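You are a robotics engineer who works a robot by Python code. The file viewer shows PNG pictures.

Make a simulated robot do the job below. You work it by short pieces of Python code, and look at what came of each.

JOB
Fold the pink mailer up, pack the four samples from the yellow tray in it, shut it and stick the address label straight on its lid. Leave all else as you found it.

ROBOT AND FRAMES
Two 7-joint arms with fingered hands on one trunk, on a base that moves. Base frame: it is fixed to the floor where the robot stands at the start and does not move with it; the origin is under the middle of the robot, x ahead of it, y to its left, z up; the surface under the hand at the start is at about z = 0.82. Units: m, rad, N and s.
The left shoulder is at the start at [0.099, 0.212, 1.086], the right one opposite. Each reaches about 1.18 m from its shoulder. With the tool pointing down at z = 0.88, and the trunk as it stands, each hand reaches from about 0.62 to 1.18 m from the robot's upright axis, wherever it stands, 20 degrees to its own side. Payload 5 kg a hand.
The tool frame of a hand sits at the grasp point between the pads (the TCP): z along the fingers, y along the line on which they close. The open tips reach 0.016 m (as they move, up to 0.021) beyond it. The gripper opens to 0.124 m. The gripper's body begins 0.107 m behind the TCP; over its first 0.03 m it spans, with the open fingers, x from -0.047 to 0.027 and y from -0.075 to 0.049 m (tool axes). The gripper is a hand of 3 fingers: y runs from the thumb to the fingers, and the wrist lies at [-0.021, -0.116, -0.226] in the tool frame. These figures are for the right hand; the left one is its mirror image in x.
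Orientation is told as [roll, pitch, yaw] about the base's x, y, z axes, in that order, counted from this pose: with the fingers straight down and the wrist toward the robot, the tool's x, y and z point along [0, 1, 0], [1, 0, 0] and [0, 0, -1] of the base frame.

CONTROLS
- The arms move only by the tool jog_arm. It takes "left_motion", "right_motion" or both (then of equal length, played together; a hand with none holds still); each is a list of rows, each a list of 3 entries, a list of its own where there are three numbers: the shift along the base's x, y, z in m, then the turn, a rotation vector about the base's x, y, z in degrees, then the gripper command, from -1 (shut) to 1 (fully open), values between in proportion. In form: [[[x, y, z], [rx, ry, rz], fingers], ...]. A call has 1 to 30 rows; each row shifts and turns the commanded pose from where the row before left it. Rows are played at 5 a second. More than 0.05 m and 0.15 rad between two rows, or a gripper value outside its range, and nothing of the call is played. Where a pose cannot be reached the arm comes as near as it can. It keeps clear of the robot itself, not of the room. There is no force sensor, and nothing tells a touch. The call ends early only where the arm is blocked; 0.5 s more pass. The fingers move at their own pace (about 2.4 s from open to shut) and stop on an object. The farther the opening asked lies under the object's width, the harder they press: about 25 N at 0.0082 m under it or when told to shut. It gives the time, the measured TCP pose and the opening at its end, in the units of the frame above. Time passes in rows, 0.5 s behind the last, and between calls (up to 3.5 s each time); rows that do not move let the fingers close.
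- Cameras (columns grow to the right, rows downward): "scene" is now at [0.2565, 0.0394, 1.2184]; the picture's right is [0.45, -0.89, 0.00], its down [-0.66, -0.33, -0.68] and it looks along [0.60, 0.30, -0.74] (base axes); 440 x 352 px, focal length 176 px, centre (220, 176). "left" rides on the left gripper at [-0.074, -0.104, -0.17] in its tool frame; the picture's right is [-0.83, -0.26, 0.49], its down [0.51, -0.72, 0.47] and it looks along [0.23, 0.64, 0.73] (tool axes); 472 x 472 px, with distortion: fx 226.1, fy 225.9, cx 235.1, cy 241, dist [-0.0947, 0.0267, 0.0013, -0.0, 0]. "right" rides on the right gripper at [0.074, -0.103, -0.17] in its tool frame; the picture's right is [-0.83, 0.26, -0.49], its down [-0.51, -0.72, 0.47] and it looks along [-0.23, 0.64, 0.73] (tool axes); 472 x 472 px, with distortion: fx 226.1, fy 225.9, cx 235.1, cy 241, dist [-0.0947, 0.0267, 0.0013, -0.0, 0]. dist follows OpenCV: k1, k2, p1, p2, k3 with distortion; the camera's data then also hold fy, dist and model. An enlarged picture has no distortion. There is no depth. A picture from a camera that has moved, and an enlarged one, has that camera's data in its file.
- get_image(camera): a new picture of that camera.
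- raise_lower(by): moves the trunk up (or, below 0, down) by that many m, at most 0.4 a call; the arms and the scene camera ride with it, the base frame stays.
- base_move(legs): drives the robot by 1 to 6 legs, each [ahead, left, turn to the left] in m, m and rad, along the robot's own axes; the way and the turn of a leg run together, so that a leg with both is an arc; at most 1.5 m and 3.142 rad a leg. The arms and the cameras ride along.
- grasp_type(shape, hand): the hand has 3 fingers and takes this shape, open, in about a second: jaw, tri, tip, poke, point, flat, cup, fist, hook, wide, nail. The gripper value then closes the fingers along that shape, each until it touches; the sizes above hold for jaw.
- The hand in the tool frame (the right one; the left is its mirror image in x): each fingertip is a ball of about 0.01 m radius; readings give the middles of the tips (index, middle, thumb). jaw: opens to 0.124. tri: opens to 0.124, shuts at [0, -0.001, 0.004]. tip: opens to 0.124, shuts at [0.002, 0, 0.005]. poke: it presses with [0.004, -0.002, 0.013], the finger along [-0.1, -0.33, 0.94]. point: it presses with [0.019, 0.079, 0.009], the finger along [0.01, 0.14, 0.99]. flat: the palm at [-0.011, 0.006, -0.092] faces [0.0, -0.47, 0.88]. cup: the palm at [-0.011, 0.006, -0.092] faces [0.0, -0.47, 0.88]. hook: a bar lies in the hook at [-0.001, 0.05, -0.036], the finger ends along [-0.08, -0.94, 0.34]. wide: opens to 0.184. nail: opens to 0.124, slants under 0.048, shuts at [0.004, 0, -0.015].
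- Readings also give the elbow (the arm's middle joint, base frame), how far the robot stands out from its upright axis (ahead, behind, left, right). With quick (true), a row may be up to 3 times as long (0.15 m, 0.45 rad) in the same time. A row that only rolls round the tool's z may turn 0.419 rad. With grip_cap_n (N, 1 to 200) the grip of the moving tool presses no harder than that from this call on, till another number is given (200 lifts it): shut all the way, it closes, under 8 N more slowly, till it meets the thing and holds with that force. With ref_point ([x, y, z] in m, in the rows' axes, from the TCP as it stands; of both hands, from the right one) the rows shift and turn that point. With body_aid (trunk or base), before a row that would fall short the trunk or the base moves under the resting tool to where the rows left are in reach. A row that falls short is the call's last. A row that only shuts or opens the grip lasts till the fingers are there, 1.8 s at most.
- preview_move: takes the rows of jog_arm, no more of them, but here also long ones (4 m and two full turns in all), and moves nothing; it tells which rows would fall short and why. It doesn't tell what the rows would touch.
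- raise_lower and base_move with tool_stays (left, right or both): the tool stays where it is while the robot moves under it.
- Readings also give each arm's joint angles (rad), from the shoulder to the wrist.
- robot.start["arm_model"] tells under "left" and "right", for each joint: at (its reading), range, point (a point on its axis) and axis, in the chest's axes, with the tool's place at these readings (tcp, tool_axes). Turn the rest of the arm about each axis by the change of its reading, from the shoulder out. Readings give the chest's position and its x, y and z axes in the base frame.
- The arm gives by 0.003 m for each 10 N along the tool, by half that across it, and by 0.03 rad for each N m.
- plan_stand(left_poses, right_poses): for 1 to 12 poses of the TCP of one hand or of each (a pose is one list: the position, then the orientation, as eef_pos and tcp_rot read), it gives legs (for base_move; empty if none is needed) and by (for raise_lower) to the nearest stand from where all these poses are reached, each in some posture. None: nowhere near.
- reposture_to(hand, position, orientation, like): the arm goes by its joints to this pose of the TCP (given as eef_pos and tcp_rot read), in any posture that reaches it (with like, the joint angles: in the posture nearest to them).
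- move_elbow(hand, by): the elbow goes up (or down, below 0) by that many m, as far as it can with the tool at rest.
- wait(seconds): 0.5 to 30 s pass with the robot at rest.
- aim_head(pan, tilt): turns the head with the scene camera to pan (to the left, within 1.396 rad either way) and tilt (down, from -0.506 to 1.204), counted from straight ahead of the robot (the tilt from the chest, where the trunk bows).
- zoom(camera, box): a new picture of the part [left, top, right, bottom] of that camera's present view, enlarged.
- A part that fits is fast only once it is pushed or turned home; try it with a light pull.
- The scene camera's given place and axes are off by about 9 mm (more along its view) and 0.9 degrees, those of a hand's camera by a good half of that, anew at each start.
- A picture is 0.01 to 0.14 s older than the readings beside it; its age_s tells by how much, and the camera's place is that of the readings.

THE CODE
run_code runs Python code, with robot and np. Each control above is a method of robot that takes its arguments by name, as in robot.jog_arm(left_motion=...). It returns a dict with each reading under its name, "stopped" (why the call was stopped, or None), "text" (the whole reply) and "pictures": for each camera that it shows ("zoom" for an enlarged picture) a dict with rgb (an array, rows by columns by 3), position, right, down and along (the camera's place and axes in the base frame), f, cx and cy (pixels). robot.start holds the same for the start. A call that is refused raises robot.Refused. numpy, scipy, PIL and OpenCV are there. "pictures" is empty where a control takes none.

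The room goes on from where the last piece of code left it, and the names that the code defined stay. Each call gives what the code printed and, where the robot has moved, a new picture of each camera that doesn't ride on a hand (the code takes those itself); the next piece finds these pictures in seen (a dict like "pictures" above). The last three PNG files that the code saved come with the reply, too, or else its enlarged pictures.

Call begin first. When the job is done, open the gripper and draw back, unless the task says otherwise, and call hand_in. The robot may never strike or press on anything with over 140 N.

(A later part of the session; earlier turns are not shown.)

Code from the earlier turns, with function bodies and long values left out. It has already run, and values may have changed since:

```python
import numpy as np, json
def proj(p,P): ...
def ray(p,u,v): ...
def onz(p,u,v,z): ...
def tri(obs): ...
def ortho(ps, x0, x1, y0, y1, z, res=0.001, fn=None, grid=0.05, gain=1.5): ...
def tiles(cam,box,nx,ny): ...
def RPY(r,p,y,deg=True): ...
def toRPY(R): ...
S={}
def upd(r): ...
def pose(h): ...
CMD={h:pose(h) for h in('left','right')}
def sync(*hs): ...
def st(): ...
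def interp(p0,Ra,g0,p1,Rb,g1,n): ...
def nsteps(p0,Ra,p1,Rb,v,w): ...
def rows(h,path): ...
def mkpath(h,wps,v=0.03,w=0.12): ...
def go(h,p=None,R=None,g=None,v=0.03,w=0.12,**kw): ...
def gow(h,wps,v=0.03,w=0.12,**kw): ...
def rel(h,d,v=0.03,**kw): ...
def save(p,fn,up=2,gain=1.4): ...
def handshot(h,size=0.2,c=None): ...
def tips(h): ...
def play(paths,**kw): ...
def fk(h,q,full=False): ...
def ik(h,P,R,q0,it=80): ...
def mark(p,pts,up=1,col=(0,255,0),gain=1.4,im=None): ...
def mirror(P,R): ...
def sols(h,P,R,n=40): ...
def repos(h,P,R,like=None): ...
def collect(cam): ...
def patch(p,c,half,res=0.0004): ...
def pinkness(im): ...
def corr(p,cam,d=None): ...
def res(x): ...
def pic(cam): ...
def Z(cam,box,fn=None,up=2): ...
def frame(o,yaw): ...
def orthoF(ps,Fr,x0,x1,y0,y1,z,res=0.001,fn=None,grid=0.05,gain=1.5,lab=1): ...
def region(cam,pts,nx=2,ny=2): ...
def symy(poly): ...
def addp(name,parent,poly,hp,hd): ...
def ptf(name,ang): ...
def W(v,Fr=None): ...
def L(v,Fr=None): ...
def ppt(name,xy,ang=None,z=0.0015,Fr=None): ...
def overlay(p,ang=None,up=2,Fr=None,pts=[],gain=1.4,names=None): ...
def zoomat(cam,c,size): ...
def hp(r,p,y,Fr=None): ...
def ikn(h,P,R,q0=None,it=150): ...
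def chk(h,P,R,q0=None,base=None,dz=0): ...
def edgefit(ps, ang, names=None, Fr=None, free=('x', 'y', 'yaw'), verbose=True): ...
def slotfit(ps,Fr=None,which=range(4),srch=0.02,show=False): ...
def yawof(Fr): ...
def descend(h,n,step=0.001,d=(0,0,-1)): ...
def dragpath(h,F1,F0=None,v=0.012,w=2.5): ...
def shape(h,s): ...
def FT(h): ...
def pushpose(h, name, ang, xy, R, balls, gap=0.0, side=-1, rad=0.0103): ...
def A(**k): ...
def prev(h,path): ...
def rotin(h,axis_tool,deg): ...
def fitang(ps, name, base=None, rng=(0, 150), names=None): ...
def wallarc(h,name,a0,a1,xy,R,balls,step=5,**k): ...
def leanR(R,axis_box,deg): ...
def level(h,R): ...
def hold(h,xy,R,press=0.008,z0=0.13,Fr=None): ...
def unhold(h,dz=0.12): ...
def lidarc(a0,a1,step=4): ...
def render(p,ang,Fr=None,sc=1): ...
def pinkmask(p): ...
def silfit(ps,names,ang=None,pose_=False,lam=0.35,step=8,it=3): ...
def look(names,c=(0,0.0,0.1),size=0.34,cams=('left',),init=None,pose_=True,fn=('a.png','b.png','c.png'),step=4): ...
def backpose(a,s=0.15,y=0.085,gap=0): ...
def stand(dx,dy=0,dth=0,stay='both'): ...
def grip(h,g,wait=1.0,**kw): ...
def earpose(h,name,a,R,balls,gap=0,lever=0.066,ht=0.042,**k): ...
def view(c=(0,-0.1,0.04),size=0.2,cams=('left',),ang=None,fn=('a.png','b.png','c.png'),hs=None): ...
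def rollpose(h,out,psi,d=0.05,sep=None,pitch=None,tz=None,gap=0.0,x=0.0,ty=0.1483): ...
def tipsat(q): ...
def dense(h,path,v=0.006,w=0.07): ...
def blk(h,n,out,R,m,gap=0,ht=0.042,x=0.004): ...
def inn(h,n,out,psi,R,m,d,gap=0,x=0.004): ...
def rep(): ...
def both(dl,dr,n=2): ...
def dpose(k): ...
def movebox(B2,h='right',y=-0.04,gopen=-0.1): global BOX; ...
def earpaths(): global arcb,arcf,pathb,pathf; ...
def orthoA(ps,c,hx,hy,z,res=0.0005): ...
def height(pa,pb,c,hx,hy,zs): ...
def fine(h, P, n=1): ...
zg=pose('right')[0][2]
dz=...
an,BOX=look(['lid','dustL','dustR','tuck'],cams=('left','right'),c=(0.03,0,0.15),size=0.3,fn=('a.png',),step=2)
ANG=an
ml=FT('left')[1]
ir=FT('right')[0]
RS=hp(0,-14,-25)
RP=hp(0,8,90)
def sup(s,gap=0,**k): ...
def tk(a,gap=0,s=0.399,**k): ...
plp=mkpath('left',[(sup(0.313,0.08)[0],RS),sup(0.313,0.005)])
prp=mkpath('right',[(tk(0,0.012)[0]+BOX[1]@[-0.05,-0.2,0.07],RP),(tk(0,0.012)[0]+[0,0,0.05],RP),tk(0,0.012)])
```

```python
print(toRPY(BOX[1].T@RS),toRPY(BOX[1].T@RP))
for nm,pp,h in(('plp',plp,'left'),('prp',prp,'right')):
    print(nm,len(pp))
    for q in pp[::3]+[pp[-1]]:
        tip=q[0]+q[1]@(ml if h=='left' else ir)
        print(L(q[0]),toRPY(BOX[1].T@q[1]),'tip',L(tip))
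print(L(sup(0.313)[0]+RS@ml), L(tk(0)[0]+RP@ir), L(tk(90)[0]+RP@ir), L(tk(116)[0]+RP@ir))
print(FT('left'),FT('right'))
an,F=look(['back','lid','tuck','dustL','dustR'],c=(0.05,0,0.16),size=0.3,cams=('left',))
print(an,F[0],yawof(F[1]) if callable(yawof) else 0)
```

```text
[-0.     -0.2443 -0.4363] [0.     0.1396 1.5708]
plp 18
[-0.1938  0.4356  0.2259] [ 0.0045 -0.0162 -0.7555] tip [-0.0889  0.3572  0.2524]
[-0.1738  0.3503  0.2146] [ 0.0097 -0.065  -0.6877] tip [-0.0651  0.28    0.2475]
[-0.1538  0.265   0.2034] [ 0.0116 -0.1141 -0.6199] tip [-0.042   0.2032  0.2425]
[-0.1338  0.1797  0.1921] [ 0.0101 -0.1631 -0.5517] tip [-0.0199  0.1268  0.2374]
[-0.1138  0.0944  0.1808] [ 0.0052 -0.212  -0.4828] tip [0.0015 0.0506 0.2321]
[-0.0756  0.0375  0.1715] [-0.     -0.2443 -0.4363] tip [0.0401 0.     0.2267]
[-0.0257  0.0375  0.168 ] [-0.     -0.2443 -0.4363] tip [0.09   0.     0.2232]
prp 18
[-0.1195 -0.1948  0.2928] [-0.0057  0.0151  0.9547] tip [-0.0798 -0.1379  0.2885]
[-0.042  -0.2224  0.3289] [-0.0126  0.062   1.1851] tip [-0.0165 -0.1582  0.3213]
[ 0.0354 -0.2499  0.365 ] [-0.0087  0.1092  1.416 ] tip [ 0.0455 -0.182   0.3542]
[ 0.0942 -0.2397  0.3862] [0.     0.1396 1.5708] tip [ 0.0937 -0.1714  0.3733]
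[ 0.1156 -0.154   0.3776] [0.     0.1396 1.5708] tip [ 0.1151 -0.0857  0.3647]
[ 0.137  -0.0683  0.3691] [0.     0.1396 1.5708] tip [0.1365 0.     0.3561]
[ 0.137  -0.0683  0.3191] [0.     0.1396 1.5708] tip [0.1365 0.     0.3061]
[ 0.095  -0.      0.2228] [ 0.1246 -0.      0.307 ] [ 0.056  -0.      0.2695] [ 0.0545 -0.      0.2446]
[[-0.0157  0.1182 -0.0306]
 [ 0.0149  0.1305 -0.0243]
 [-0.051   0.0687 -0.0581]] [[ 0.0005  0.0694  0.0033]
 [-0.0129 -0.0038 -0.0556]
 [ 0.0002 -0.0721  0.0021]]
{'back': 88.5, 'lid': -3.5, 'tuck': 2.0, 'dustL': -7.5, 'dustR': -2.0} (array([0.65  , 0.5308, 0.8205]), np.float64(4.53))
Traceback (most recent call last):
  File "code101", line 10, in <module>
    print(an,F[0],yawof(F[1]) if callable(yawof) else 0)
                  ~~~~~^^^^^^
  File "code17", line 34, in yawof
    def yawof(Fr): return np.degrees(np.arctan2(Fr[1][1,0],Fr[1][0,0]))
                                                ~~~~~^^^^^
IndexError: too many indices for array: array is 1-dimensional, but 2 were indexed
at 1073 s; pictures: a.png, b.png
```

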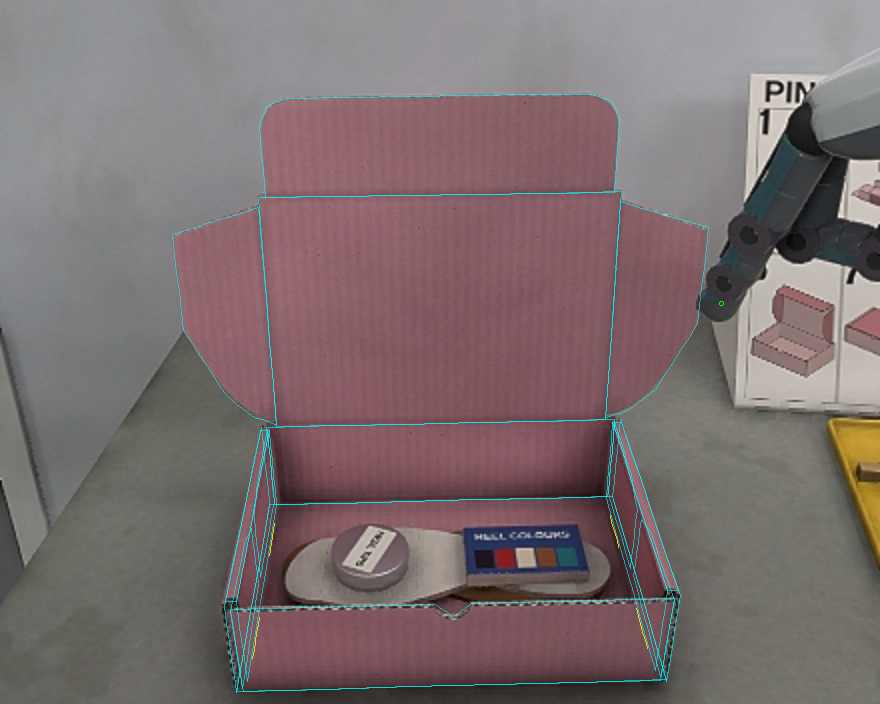

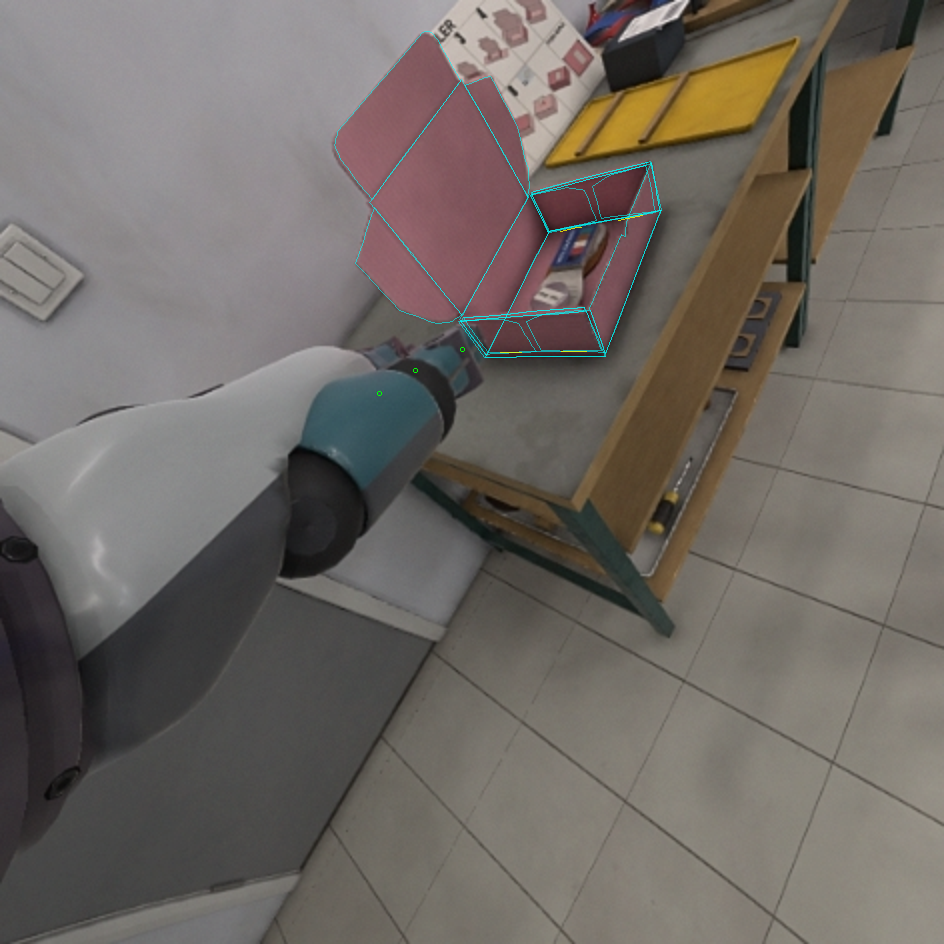

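```python
ANG.update(back=88,lid=-2.5,tuck=1.5,dustL=-7,dustR=-1)
plp=mkpath('left',[(sup(0.313,0.10)[0]+[0,0,0.005],RS,1),sup(0.313,0.008)],v=0.03)
print(prev('left',plp))
play({'left':plp[:-2]});go('left',*sup(0.313,0.004),v=0.015)
P0=tk(1.5,0.012)[0]
prp=mkpath('right',[(P0+BOX[1]@np.array([-0.04,-0.18,0.07]),RP,1),(P0+[0,0,0.05],RP,1)],v=0.03)
print(prev('right',prp))
play({'right':prp});go('right',P0,v=0.015)
st()
vs=view(c=(0.08,0,0.2),size=0.25,cams=('left','right'))
```

```text
every row is in reach
every row is in reach
left [0.6226 0.5661 0.9881] [  0.2 -14.2 -20.8] w 0.0002 flat err mm [ 0.9 -0.6 -0.5] deg [ 0.1 -0.2 -0.3]
right [0.7916 0.4746 1.1412] [ 0.1  8.2 94.7] w 0.117 tip err mm [0.9 0.6 1.2] deg [-0.2  0.   0.1]
at 1086 s; pictures: scene, a.png, b.png, c.png
```

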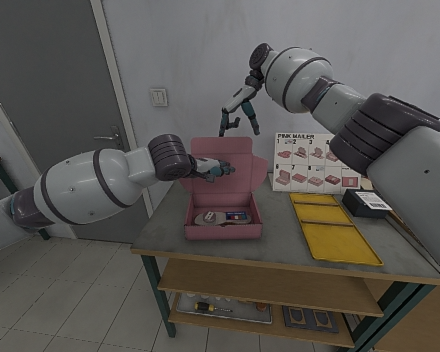

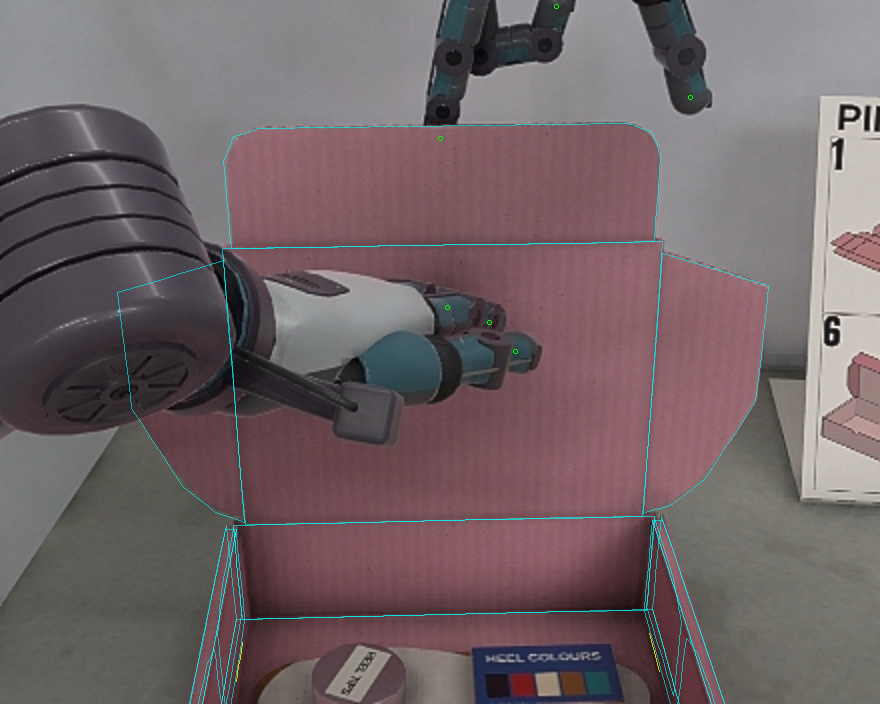

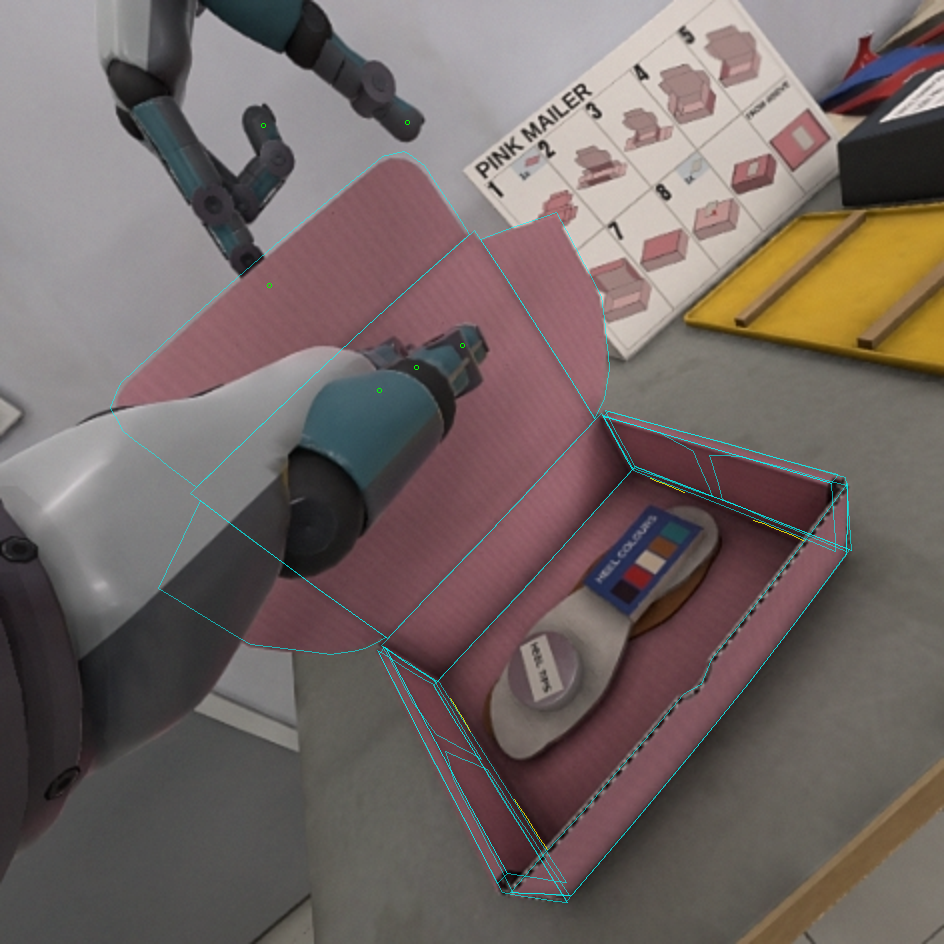

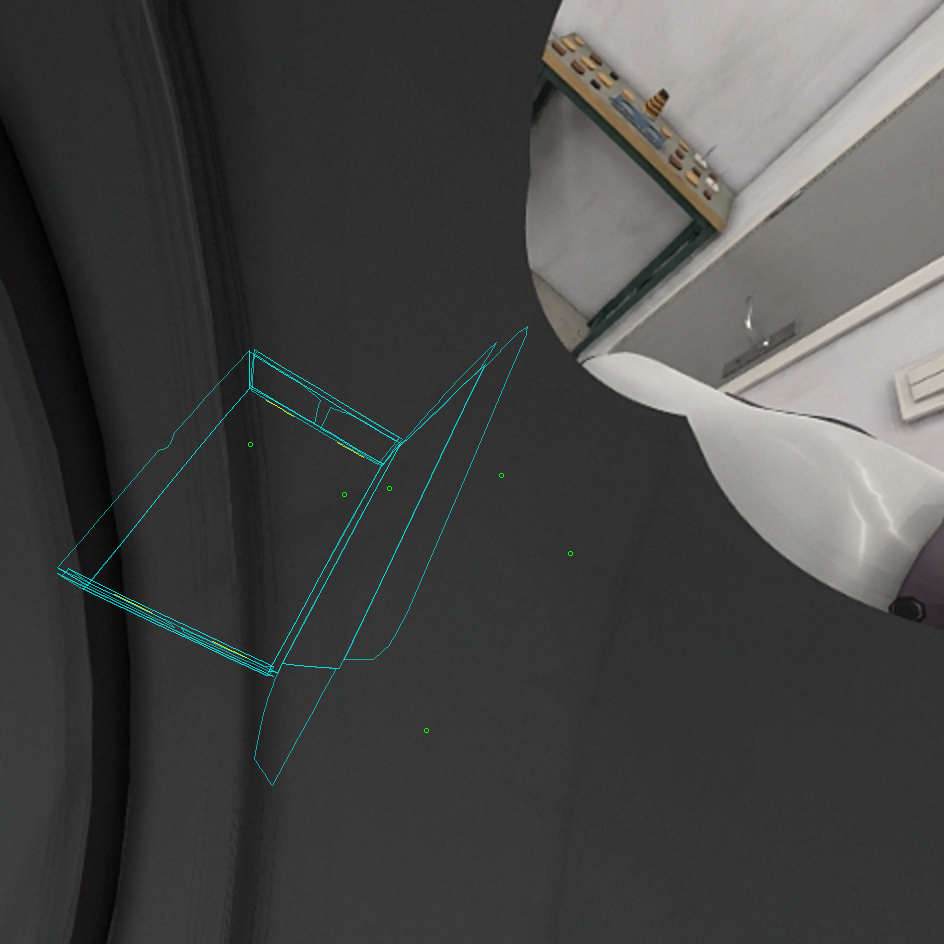

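```python
go('left',*sup(0.333,0.004),v=0.01)
play({'left':mkpath('left',[sup(0.333,-0.002)],v=0.004),'right':mkpath('right',[tk(1.5,0.001,s=0.405)],v=0.004)})
al=np.linspace(1.5,42,10)[1:]
ss=np.linspace(0.333,0.319,10)[1:]; sr=np.linspace(0.405,0.398,10)[1:]
play({'left':[sup(s,-0.003) for s in ss],'right':[tk(a,0,s=s) for a,s in zip(al,sr)]})
st()
vs=view(c=(0.05,0,0.16),size=0.3,cams=('left',),ang=A(tuck=40))
```

```text
left [0.6261 0.5644 0.9946] [  0.5 -15.5 -21.4] w 0.0002 flat err mm [-3.1 -2.9  0.6] deg [-0.1 -1.6 -0.8]
right [0.74   0.4721 1.1391] [-0.3  7.7 94. ] w 0.1083 tip err mm [-1.3  2.   2.5] deg [ 0.3 -0.3 -0.5]
at 1093 s; pictures: scene, a.png, b.png
```

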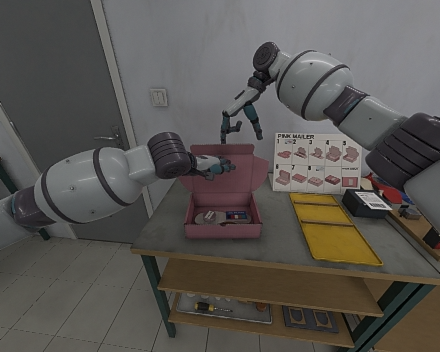

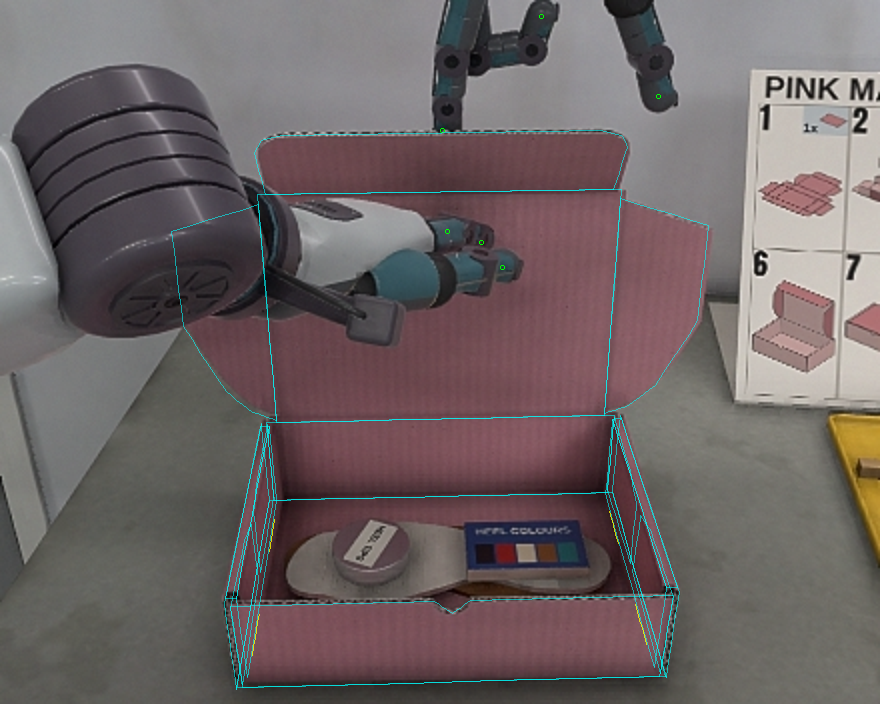

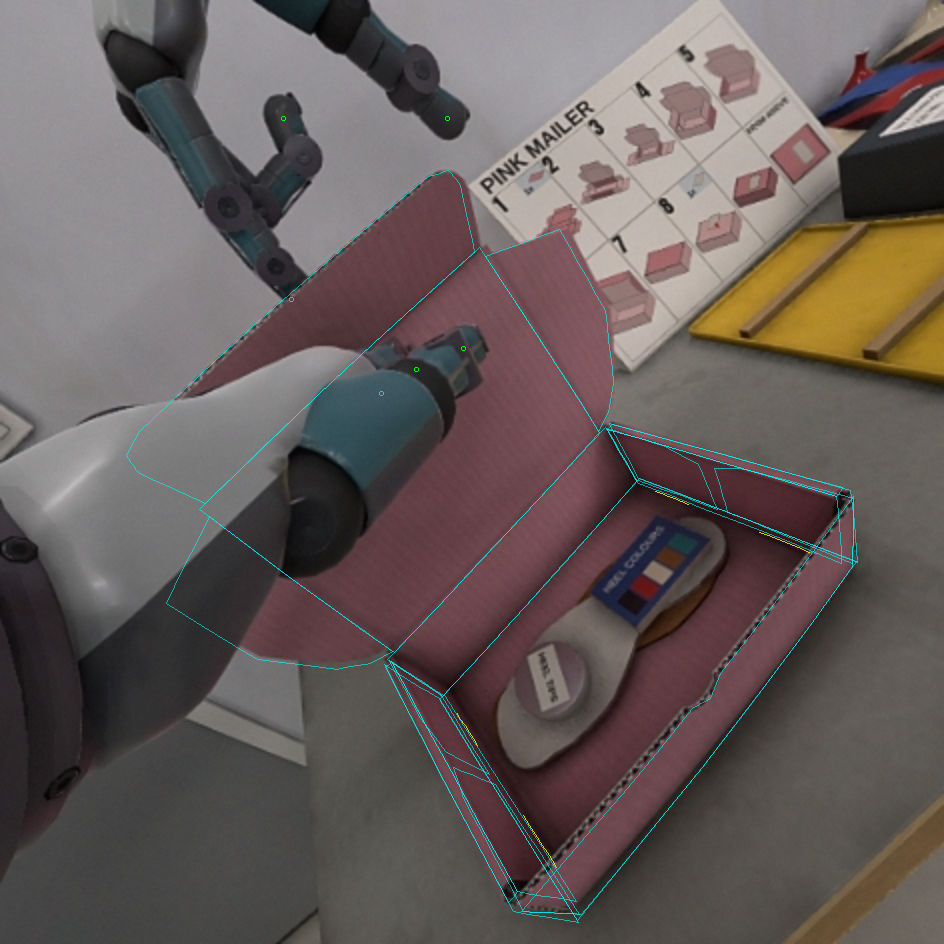

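```python
al=np.linspace(42,70,7)[1:]; ss=np.linspace(0.319,0.305,7)[1:]
al2=np.linspace(70,92,8)[1:]; ss2=np.linspace(0.305,0.284,8)[1:]
play({'left':[sup(s,-0.003) for s in np.r_[ss,ss2]],'right':[tk(a,0,s=0.398) for a in np.r_[al,al2]]})
st()
print(L(np.array(tips('left'))),L(np.array(tips('right'))))
vs=view(c=(0.05,0,0.16),size=0.3,cams=('left',),ang=A(tuck=90))
```

```text
left [0.6251 0.5656 0.9604] [  0.3 -14.9 -20.9] w 0.0002 flat err mm [-1.3 -1.5  1.3] deg [-0.1 -0.9 -0.3]
right [0.71   0.4692 1.1046] [-0.1  7.6 94.4] w 0.107 tip err mm [-1.9  1.4  3.2] deg [ 0.4 -0.  -0.1]
[[ 0.0672 -0.024   0.1995]
 [ 0.0918 -0.0016  0.1937]
 [ 0.0025 -0.0323  0.2135]] [[ 0.0538 -0.0057  0.2711]
 [ 0.0678 -0.0631  0.3397]
 [ 0.0546 -0.1384  0.2915]]
at 1099 s; pictures: scene, a.png, b.png
```

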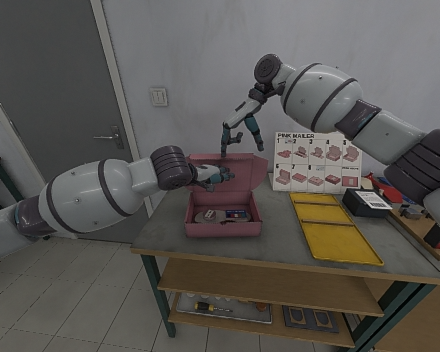

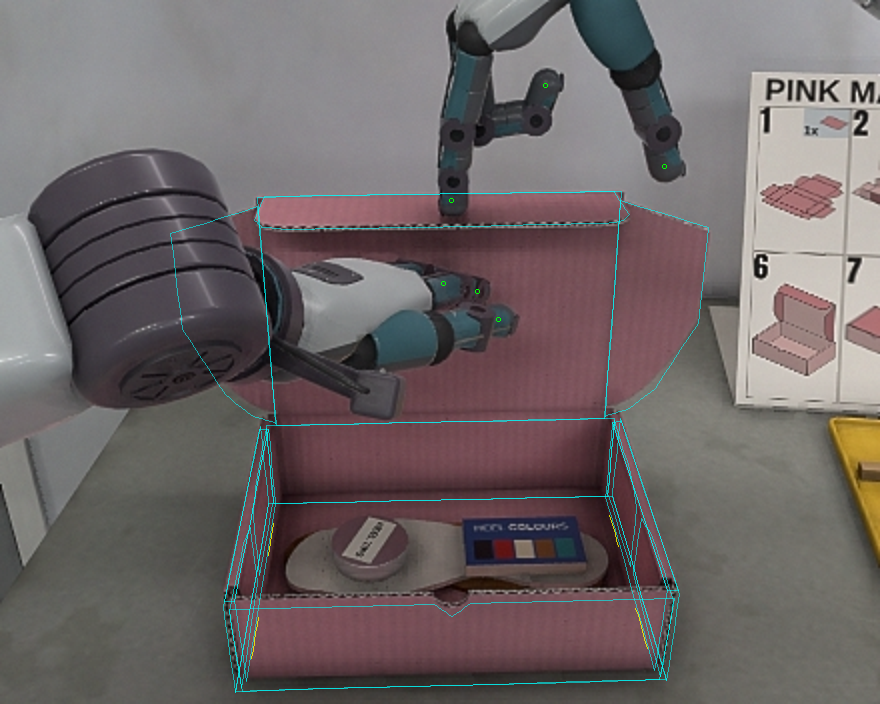

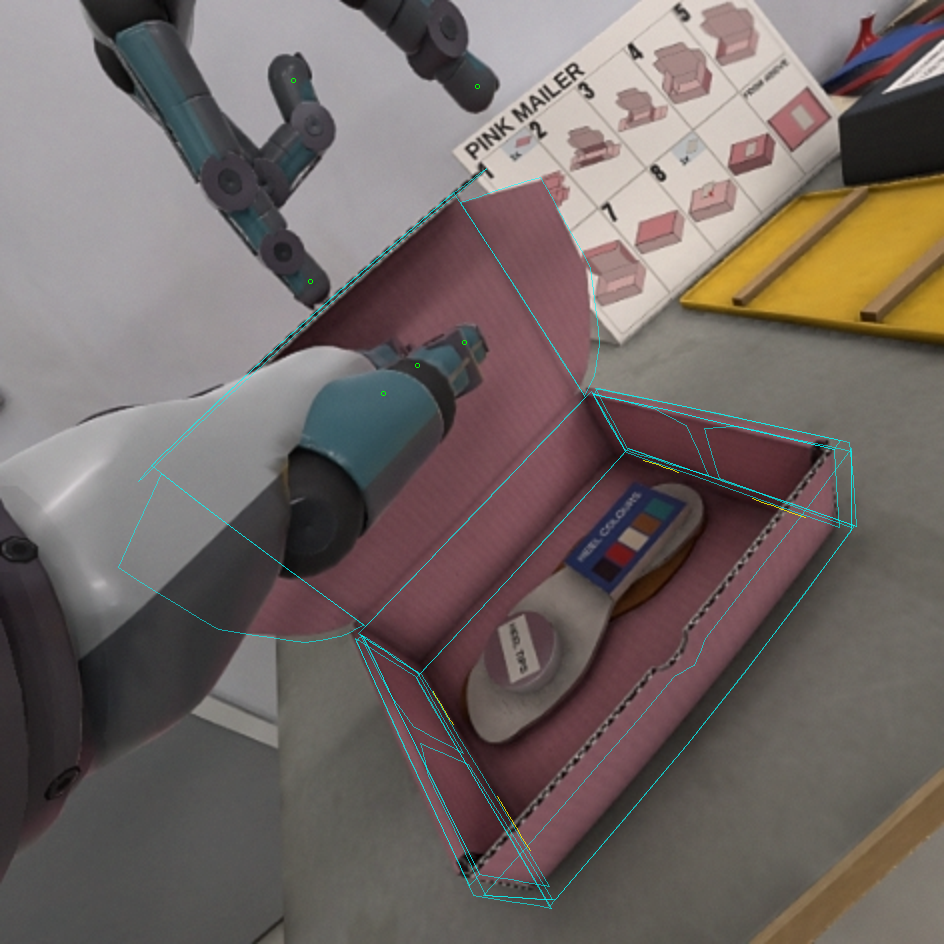

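```python
an,F=look(['lid','tuck'],c=(0.05,0,0.16),size=0.3,cams=('left',),init=A(lid=2,tuck=86))
print(an,F[0],yawof(F))
```

```text
{'lid': 0.5, 'tuck': 86.0} (array([0.6588, 0.533 , 0.8205]), np.float64(4.13))
{'base': 0.0, 'front': 87, 'back': 88, 'lid': 0.5, 'tuck': 86.0, 'feL': 90, 'beL': 90, 'outL': 90, 'strL': 90, 'inL': 90, 'dustL': -7, 'feR': 90, 'beR': 90, 'outR': 90, 'strR': 90, 'inR': 90, 'dustR': -1} [0.6588 0.533  0.8205] 4.132048389398239
at 1101 s; pictures: a.png, b.png
```

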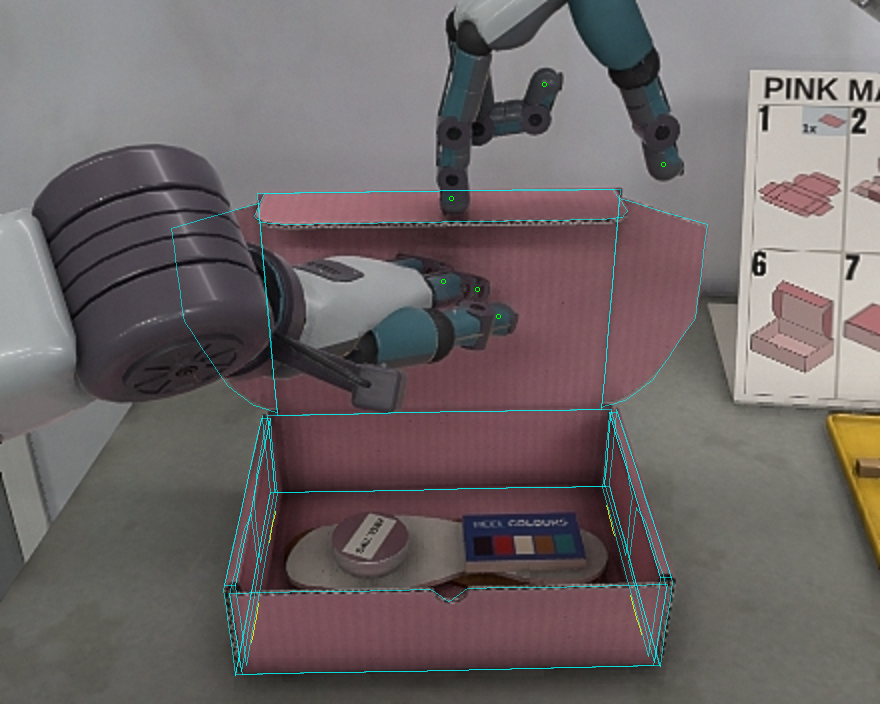

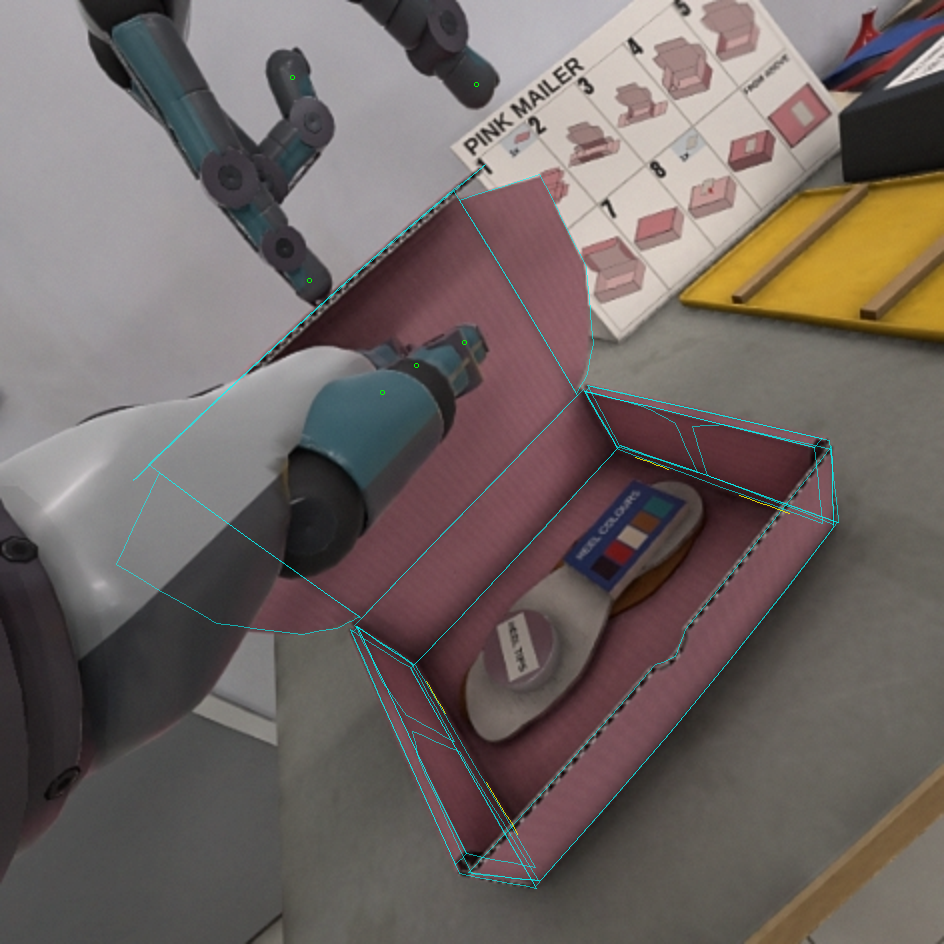

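```python
BOX=F;ANG.update(lid=0.5,tuck=86)
print(L(CMD['right'][0]),L(tk(89,0,0.398)[0]),L(CMD['left'][0]),L(sup(0.284,-0.003)[0]))
al=np.linspace(89,113,7)[1:]; ss=np.linspace(0.284,0.274,7)[1:]
play({'left':[sup(s,-0.003) for s in ss],'right':[tk(a,0,s=0.398) for a in al]})
an,F=look(['lid','tuck'],c=(0.05,0,0.16),size=0.3,cams=('left',),init=A(lid=2,tuck=108))
print(F[0],yawof(F));st()
```

```text
[ 0.0482 -0.0689  0.2809] [ 0.0478 -0.0683  0.2814] [-0.0299  0.0363  0.1386] [-0.0271  0.0367  0.1385]
{'lid': -2.0, 'tuck': 109.5} (array([0.6585, 0.5315, 0.8205]), np.float64(4.13))
[0.6585 0.5315 0.8205] 4.132048389398239
left [0.6281 0.5686 0.9487] [  0.2 -14.2 -20.3] w 0.0002 flat err mm [-0.8  0.9 -0.3] deg [ 0.1 -0.2  0.2]
right [0.7086 0.4699 1.0815] [-0.1  7.6 94.7] w 0.109 tip err mm [-1.6  1.6  2.1] deg [ 0.4 -0.   0.1]
at 1106 s; pictures: scene, a.png, b.png
```

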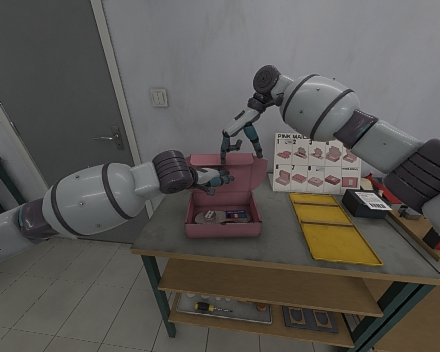

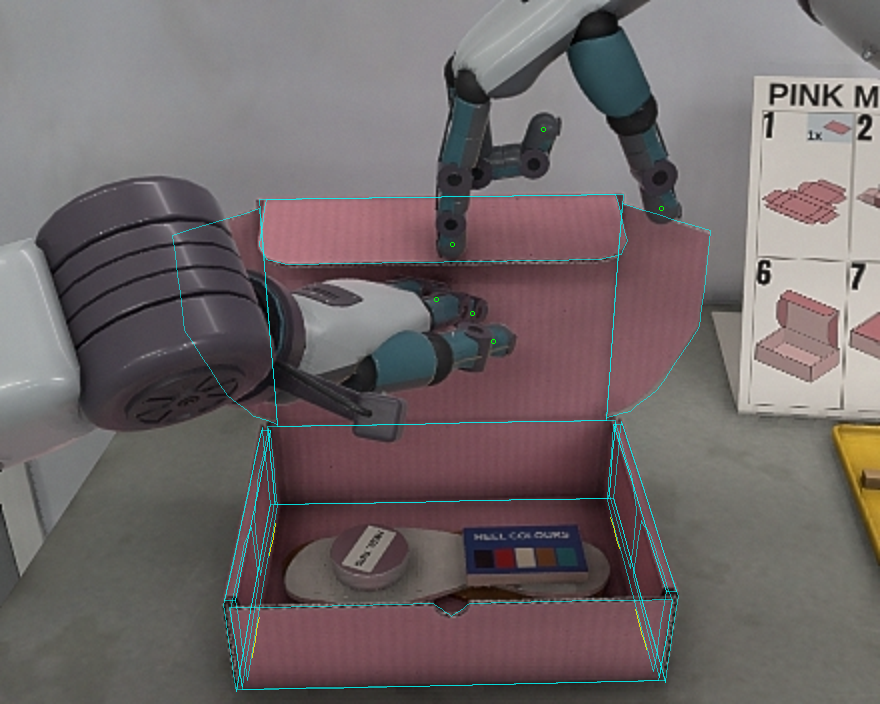

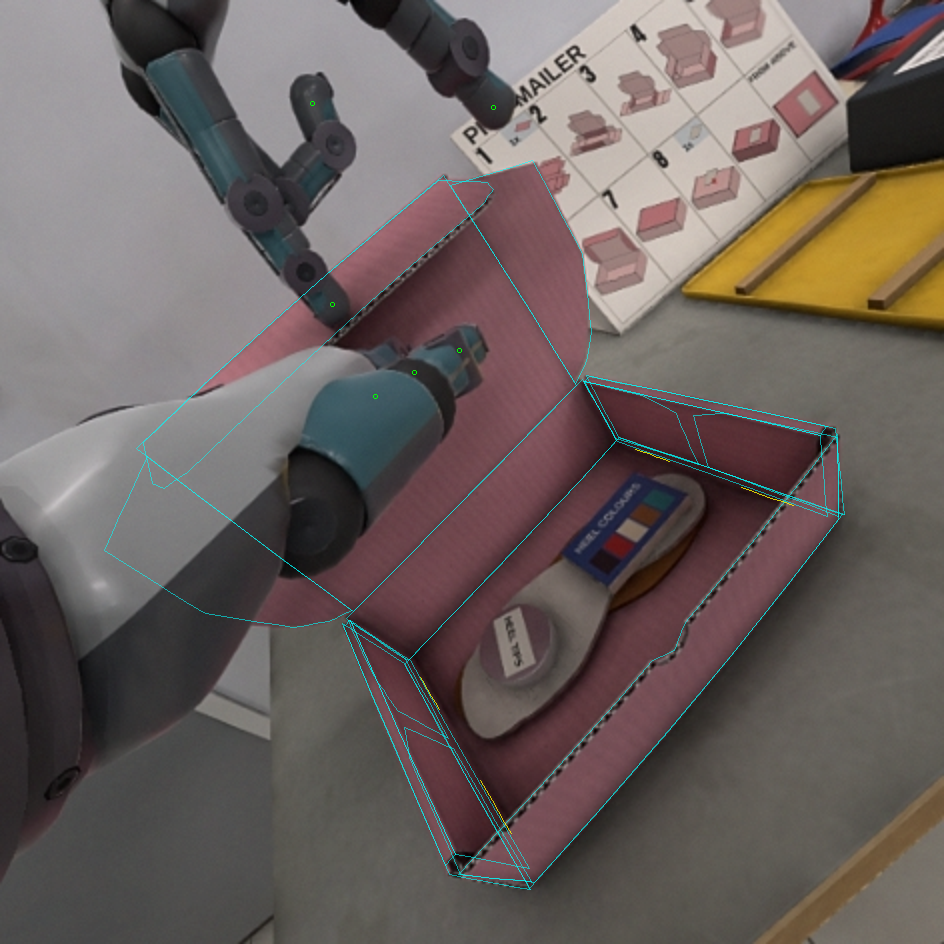

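```python
BOX=F;ANG.update(lid=-1,tuck=109)
play({'right':[tk(a,0,s=0.398) for a in np.linspace(113,70,8)[1:]]+[tk(60,0.015,s=0.398)]})
go('left',*sup(0.274,0.02),v=0.008)
an,F=look(['lid','tuck'],c=(0.05,0,0.16),size=0.3,cams=('left',),init=A(lid=2,tuck=78))
print(F[0],yawof(F));st()
```

```text
{'lid': -4.0, 'tuck': 82.5} (array([0.6599, 0.5321, 0.8205]), np.float64(4.13))
[0.6599 0.5321 0.8205] 4.132048389398239
left [0.6107 0.565  0.9482] [  0.1 -14.1 -20.4] w 0.0002 flat err mm [ 2.3  0.3 -2.1] deg [ 0.1 -0.1  0.1]
right [0.7382 0.469  1.1387] [ 0.1  8.  94.6] w 0.1097 tip err mm [-0.1  0.2 -0.3] deg [-0.   0.1  0. ]
at 1111 s; pictures: scene, a.png, b.png
```

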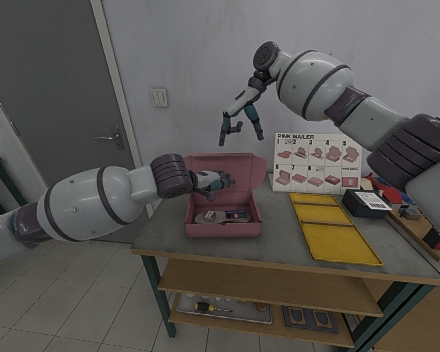

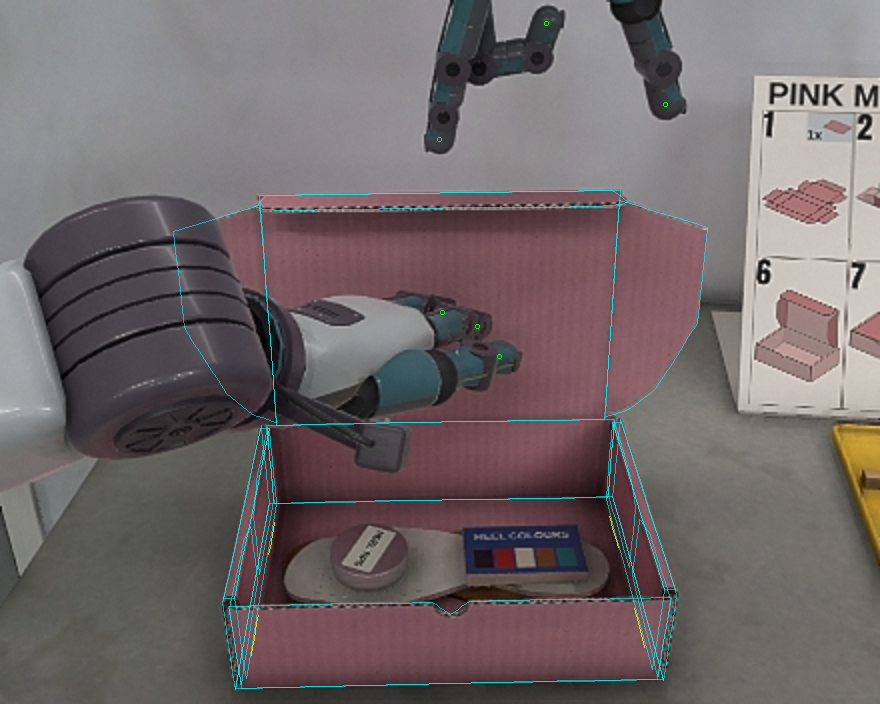

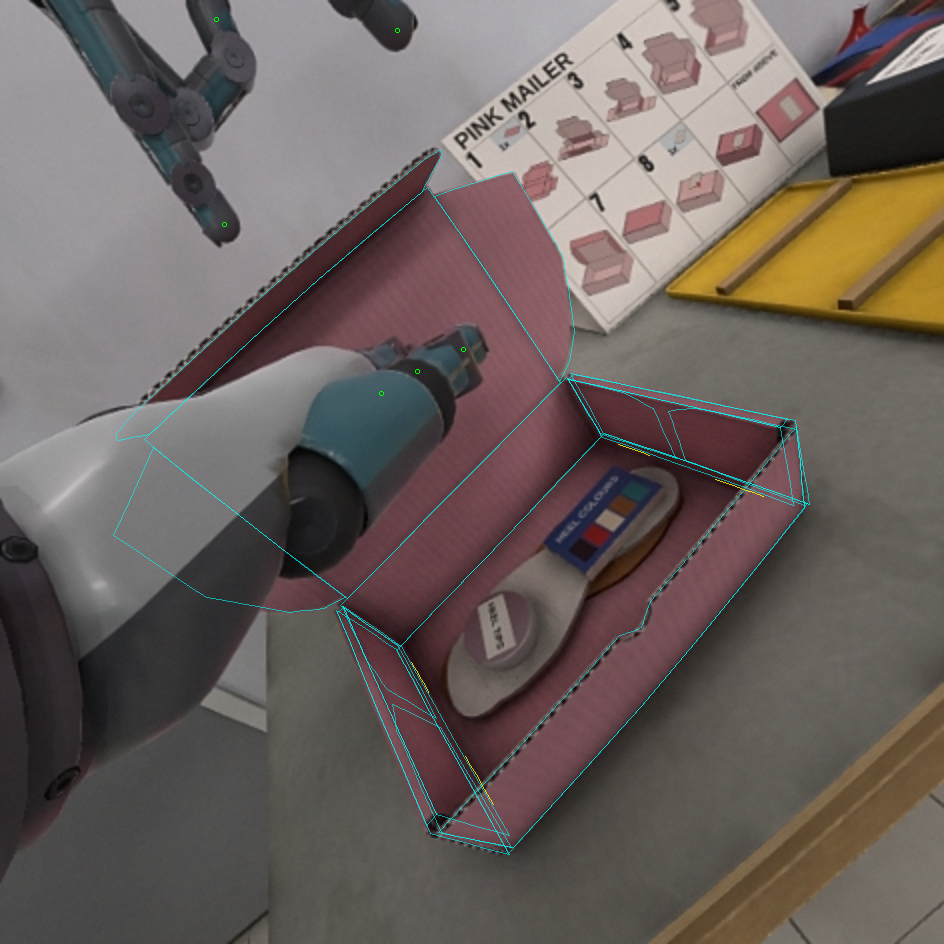

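```python
BOX=frame(np.array([0.6592,0.5319,0.8205]),4.13);ANG.update(lid=-3.5,tuck=81)
gow('left',[(CMD['left'][0]+BOX[1]@np.array([-0.06,0.0,0.01]),),(W([-0.14,0.10,0.2]),hp(0,0,-50))],v=0.025)
shape('left','jaw');upd(robot.wait(seconds=1.5))
RH=level('left',hp(0,0,-85))
print(toRPY(BOX[1].T@RH),FT('left'))
pth=mkpath('left',[(W([-0.075,0.01,0.16]),RH,1),(W([-0.058,0.01,0.12]),),(W([-0.058,0.01,0.0]),)])
print(prev('left',pth))
def dp(h,a,gap=0,s=0.272,lev=0.05,pitch=-10,**k):
    nm='dustR' if h=='right' else 'dustL';sg=-1 if h=='right' else 1
    R=hp(0,pitch,-90*sg);k[nm]=a
    return (pushpose(h,nm,A(**k),(s,sg*(0.125+lev)),R,ir*np.array([-sg,1,1]),gap=gap),R,1)
for a in(0,45,90,118):
    q=dp('right',a);print(a,L(q[0]),L(q[0]+q[1]@ir))
q=dp('right',0,0.015,pitch=0)
prp=mkpath('right',[(q[0]+[0,0,0.16],q[1],1),q]+[dp('right',a,pitch=-a/8) for a in(0,30,60,90,120)])
print(prev('right',prp))
p=pic('left');orthoF([p,pic('scene')],BOX,-0.12,0.12,-0.15,0.15,0.005,0.0005,'a.png') if False else None
save(p,'b.png')
```

```text
[-0.     -0.0228 -1.4835] [[-0.0078  0.0716  0.0045]
 [ 0.0155  0.0721  0.0052]
 [ 0.     -0.0726  0.0019]]
every row is in reach
0 [ 0.117  -0.2439  0.171 ] [ 0.1165 -0.175   0.1798]
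45 [ 0.0784 -0.2376  0.1748] [ 0.0779 -0.1687  0.1836]
90 [ 0.0555 -0.2057  0.177 ] [ 0.055  -0.1368  0.1858]
118 [ 0.0558 -0.1809  0.1769] [ 0.0553 -0.1119  0.1857]
every row is in reach
at 1119 s; pictures: scene, b.png
```

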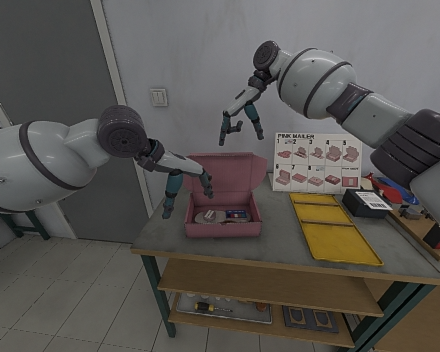

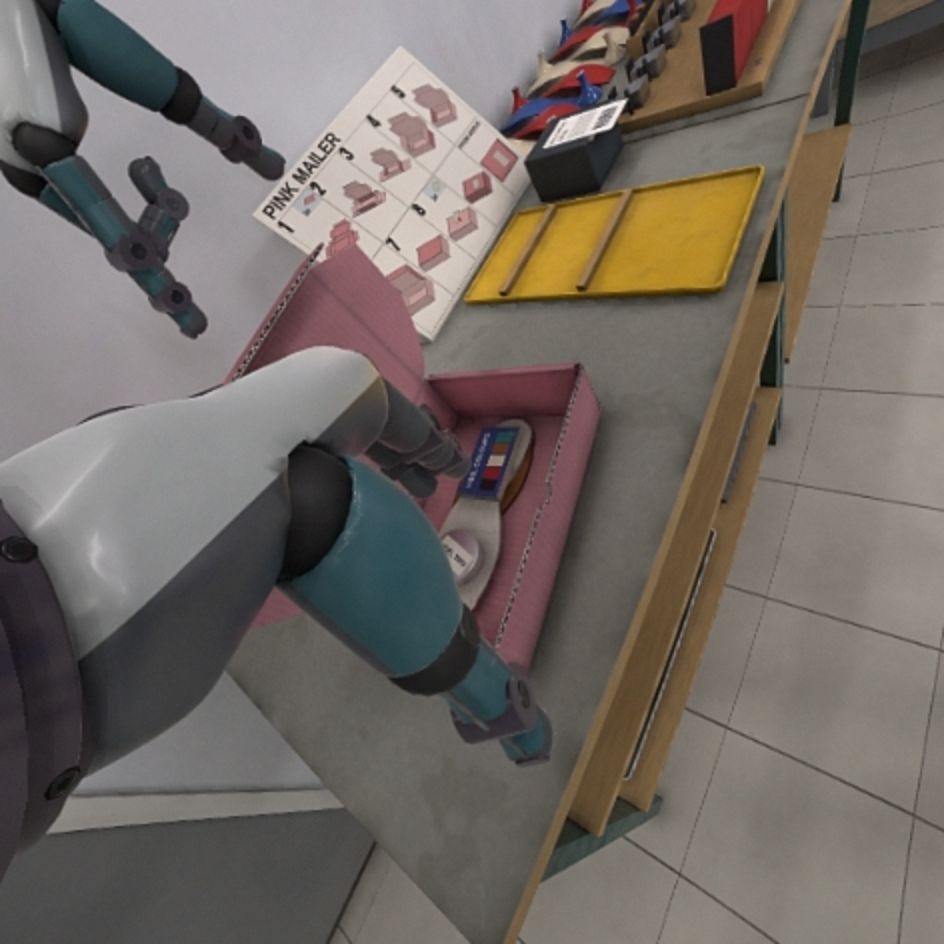

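```python
RH=level('left',hp(0,0,-90))
gow('left',[(W([-0.075,0.01,0.16]),RH,1),(W([-0.061,0.01,0.11]),),(W([-0.061,0.01,0.045]),)],v=0.025)
st();print(L(np.array(tips('left'))))
p=pic('left');pts=[W([x,y,0.003]) for x,y,z in L(np.array(tips('left')))]
overlay(p,ANG,pts=pts).save('b.png')
overlay(zoomat('scene',W([0,0,0.1]),0.3),ANG,pts=pts).save('a.png')
```

```text
left [0.5984 0.5365 0.8627] [  0.1  -1.2 -85.8] w 0.1235 jaw err mm [ 0.8 -1.  -2.8] deg [ 0.1 -0.1  0.1]
right [0.7381 0.469  1.1388] [ 0.1  8.1 94.6] w 0.1097 tip err mm [-0.2  0.2 -0.2] deg [-0.1  0.1  0. ]
[[-0.0685 -0.0608  0.0393]
 [-0.0447 -0.0632  0.0385]
 [-0.0604  0.0815  0.0388]]
at 1125 s; pictures: scene, b.png, a.png
```

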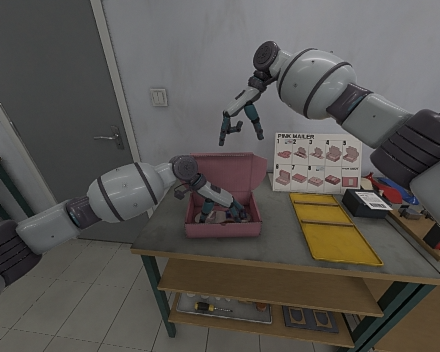

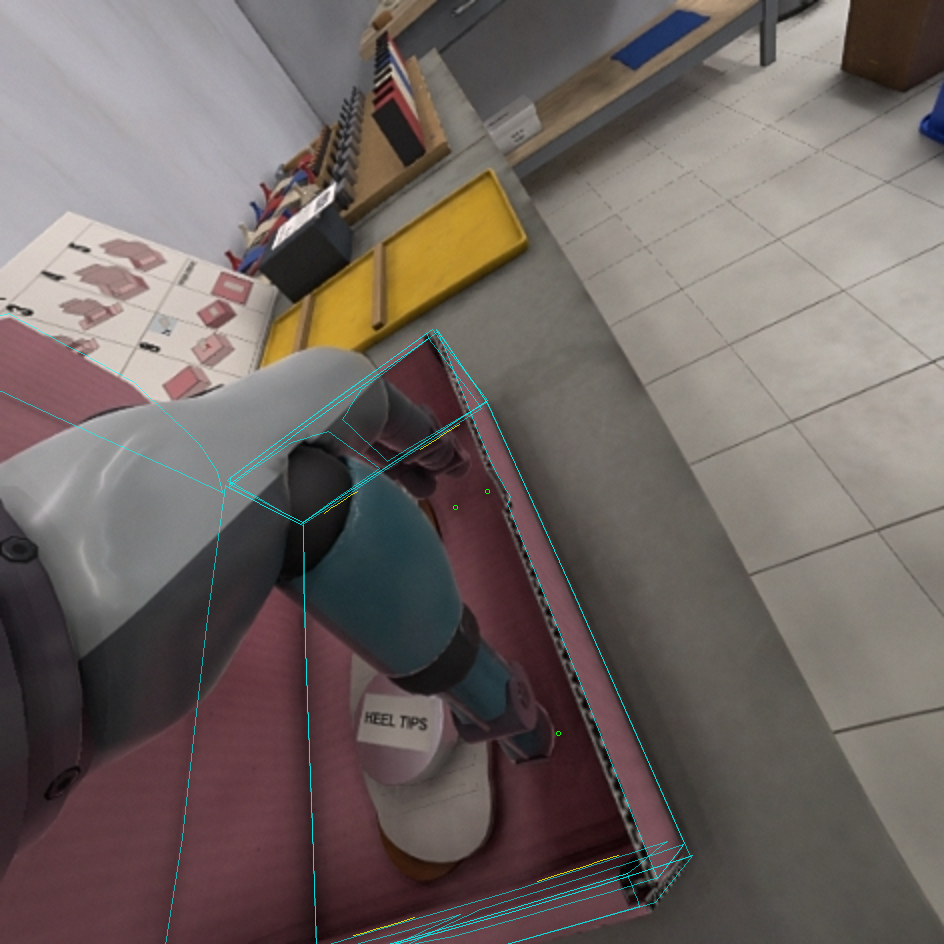

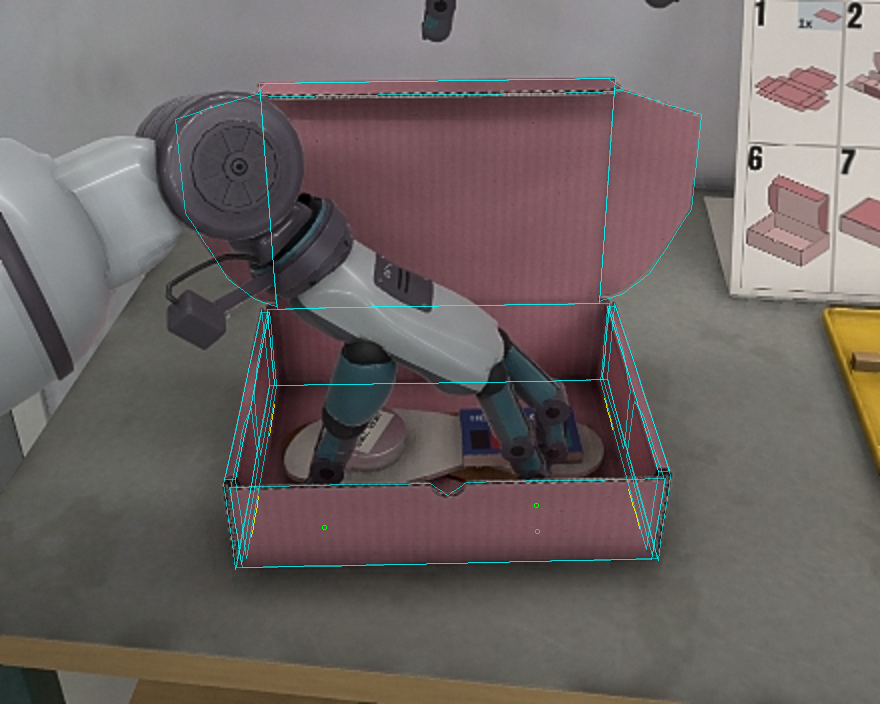

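```python
zc=0.003+0.0103-(RH@FT('left').T)[2].min();print(zc)
go('left',W([-0.061,0.01,zc+0.005]),v=0.015);go('left',W([-0.061,0.01,zc-0.006]),v=0.003)
q=dp('right',0,0.015,pitch=0)
gow('right',[(q[0]+[0,0,0.16],q[1],1),(q[0]+[0,0,0.03],),q],v=0.025)
st()
vs=view(c=(0.05,-0.05,0.14),size=0.3,cams=('right',))
```

```text
0.01685477715791392
left [0.5995 0.5366 0.8347] [  0.3  -2.3 -85.8] w 0.1208 jaw err mm [ 1.9 -0.9  3.3] deg [-1.  -0.4  0. ]
right [0.8046 0.2991 1.0029] [ 0.2 -0.1 94. ] w 0.1097 tip err mm [-3.8  1.5  0.7] deg [ 0.   0.2 -0.2]
at 1133 s; pictures: scene, a.png, b.png
```

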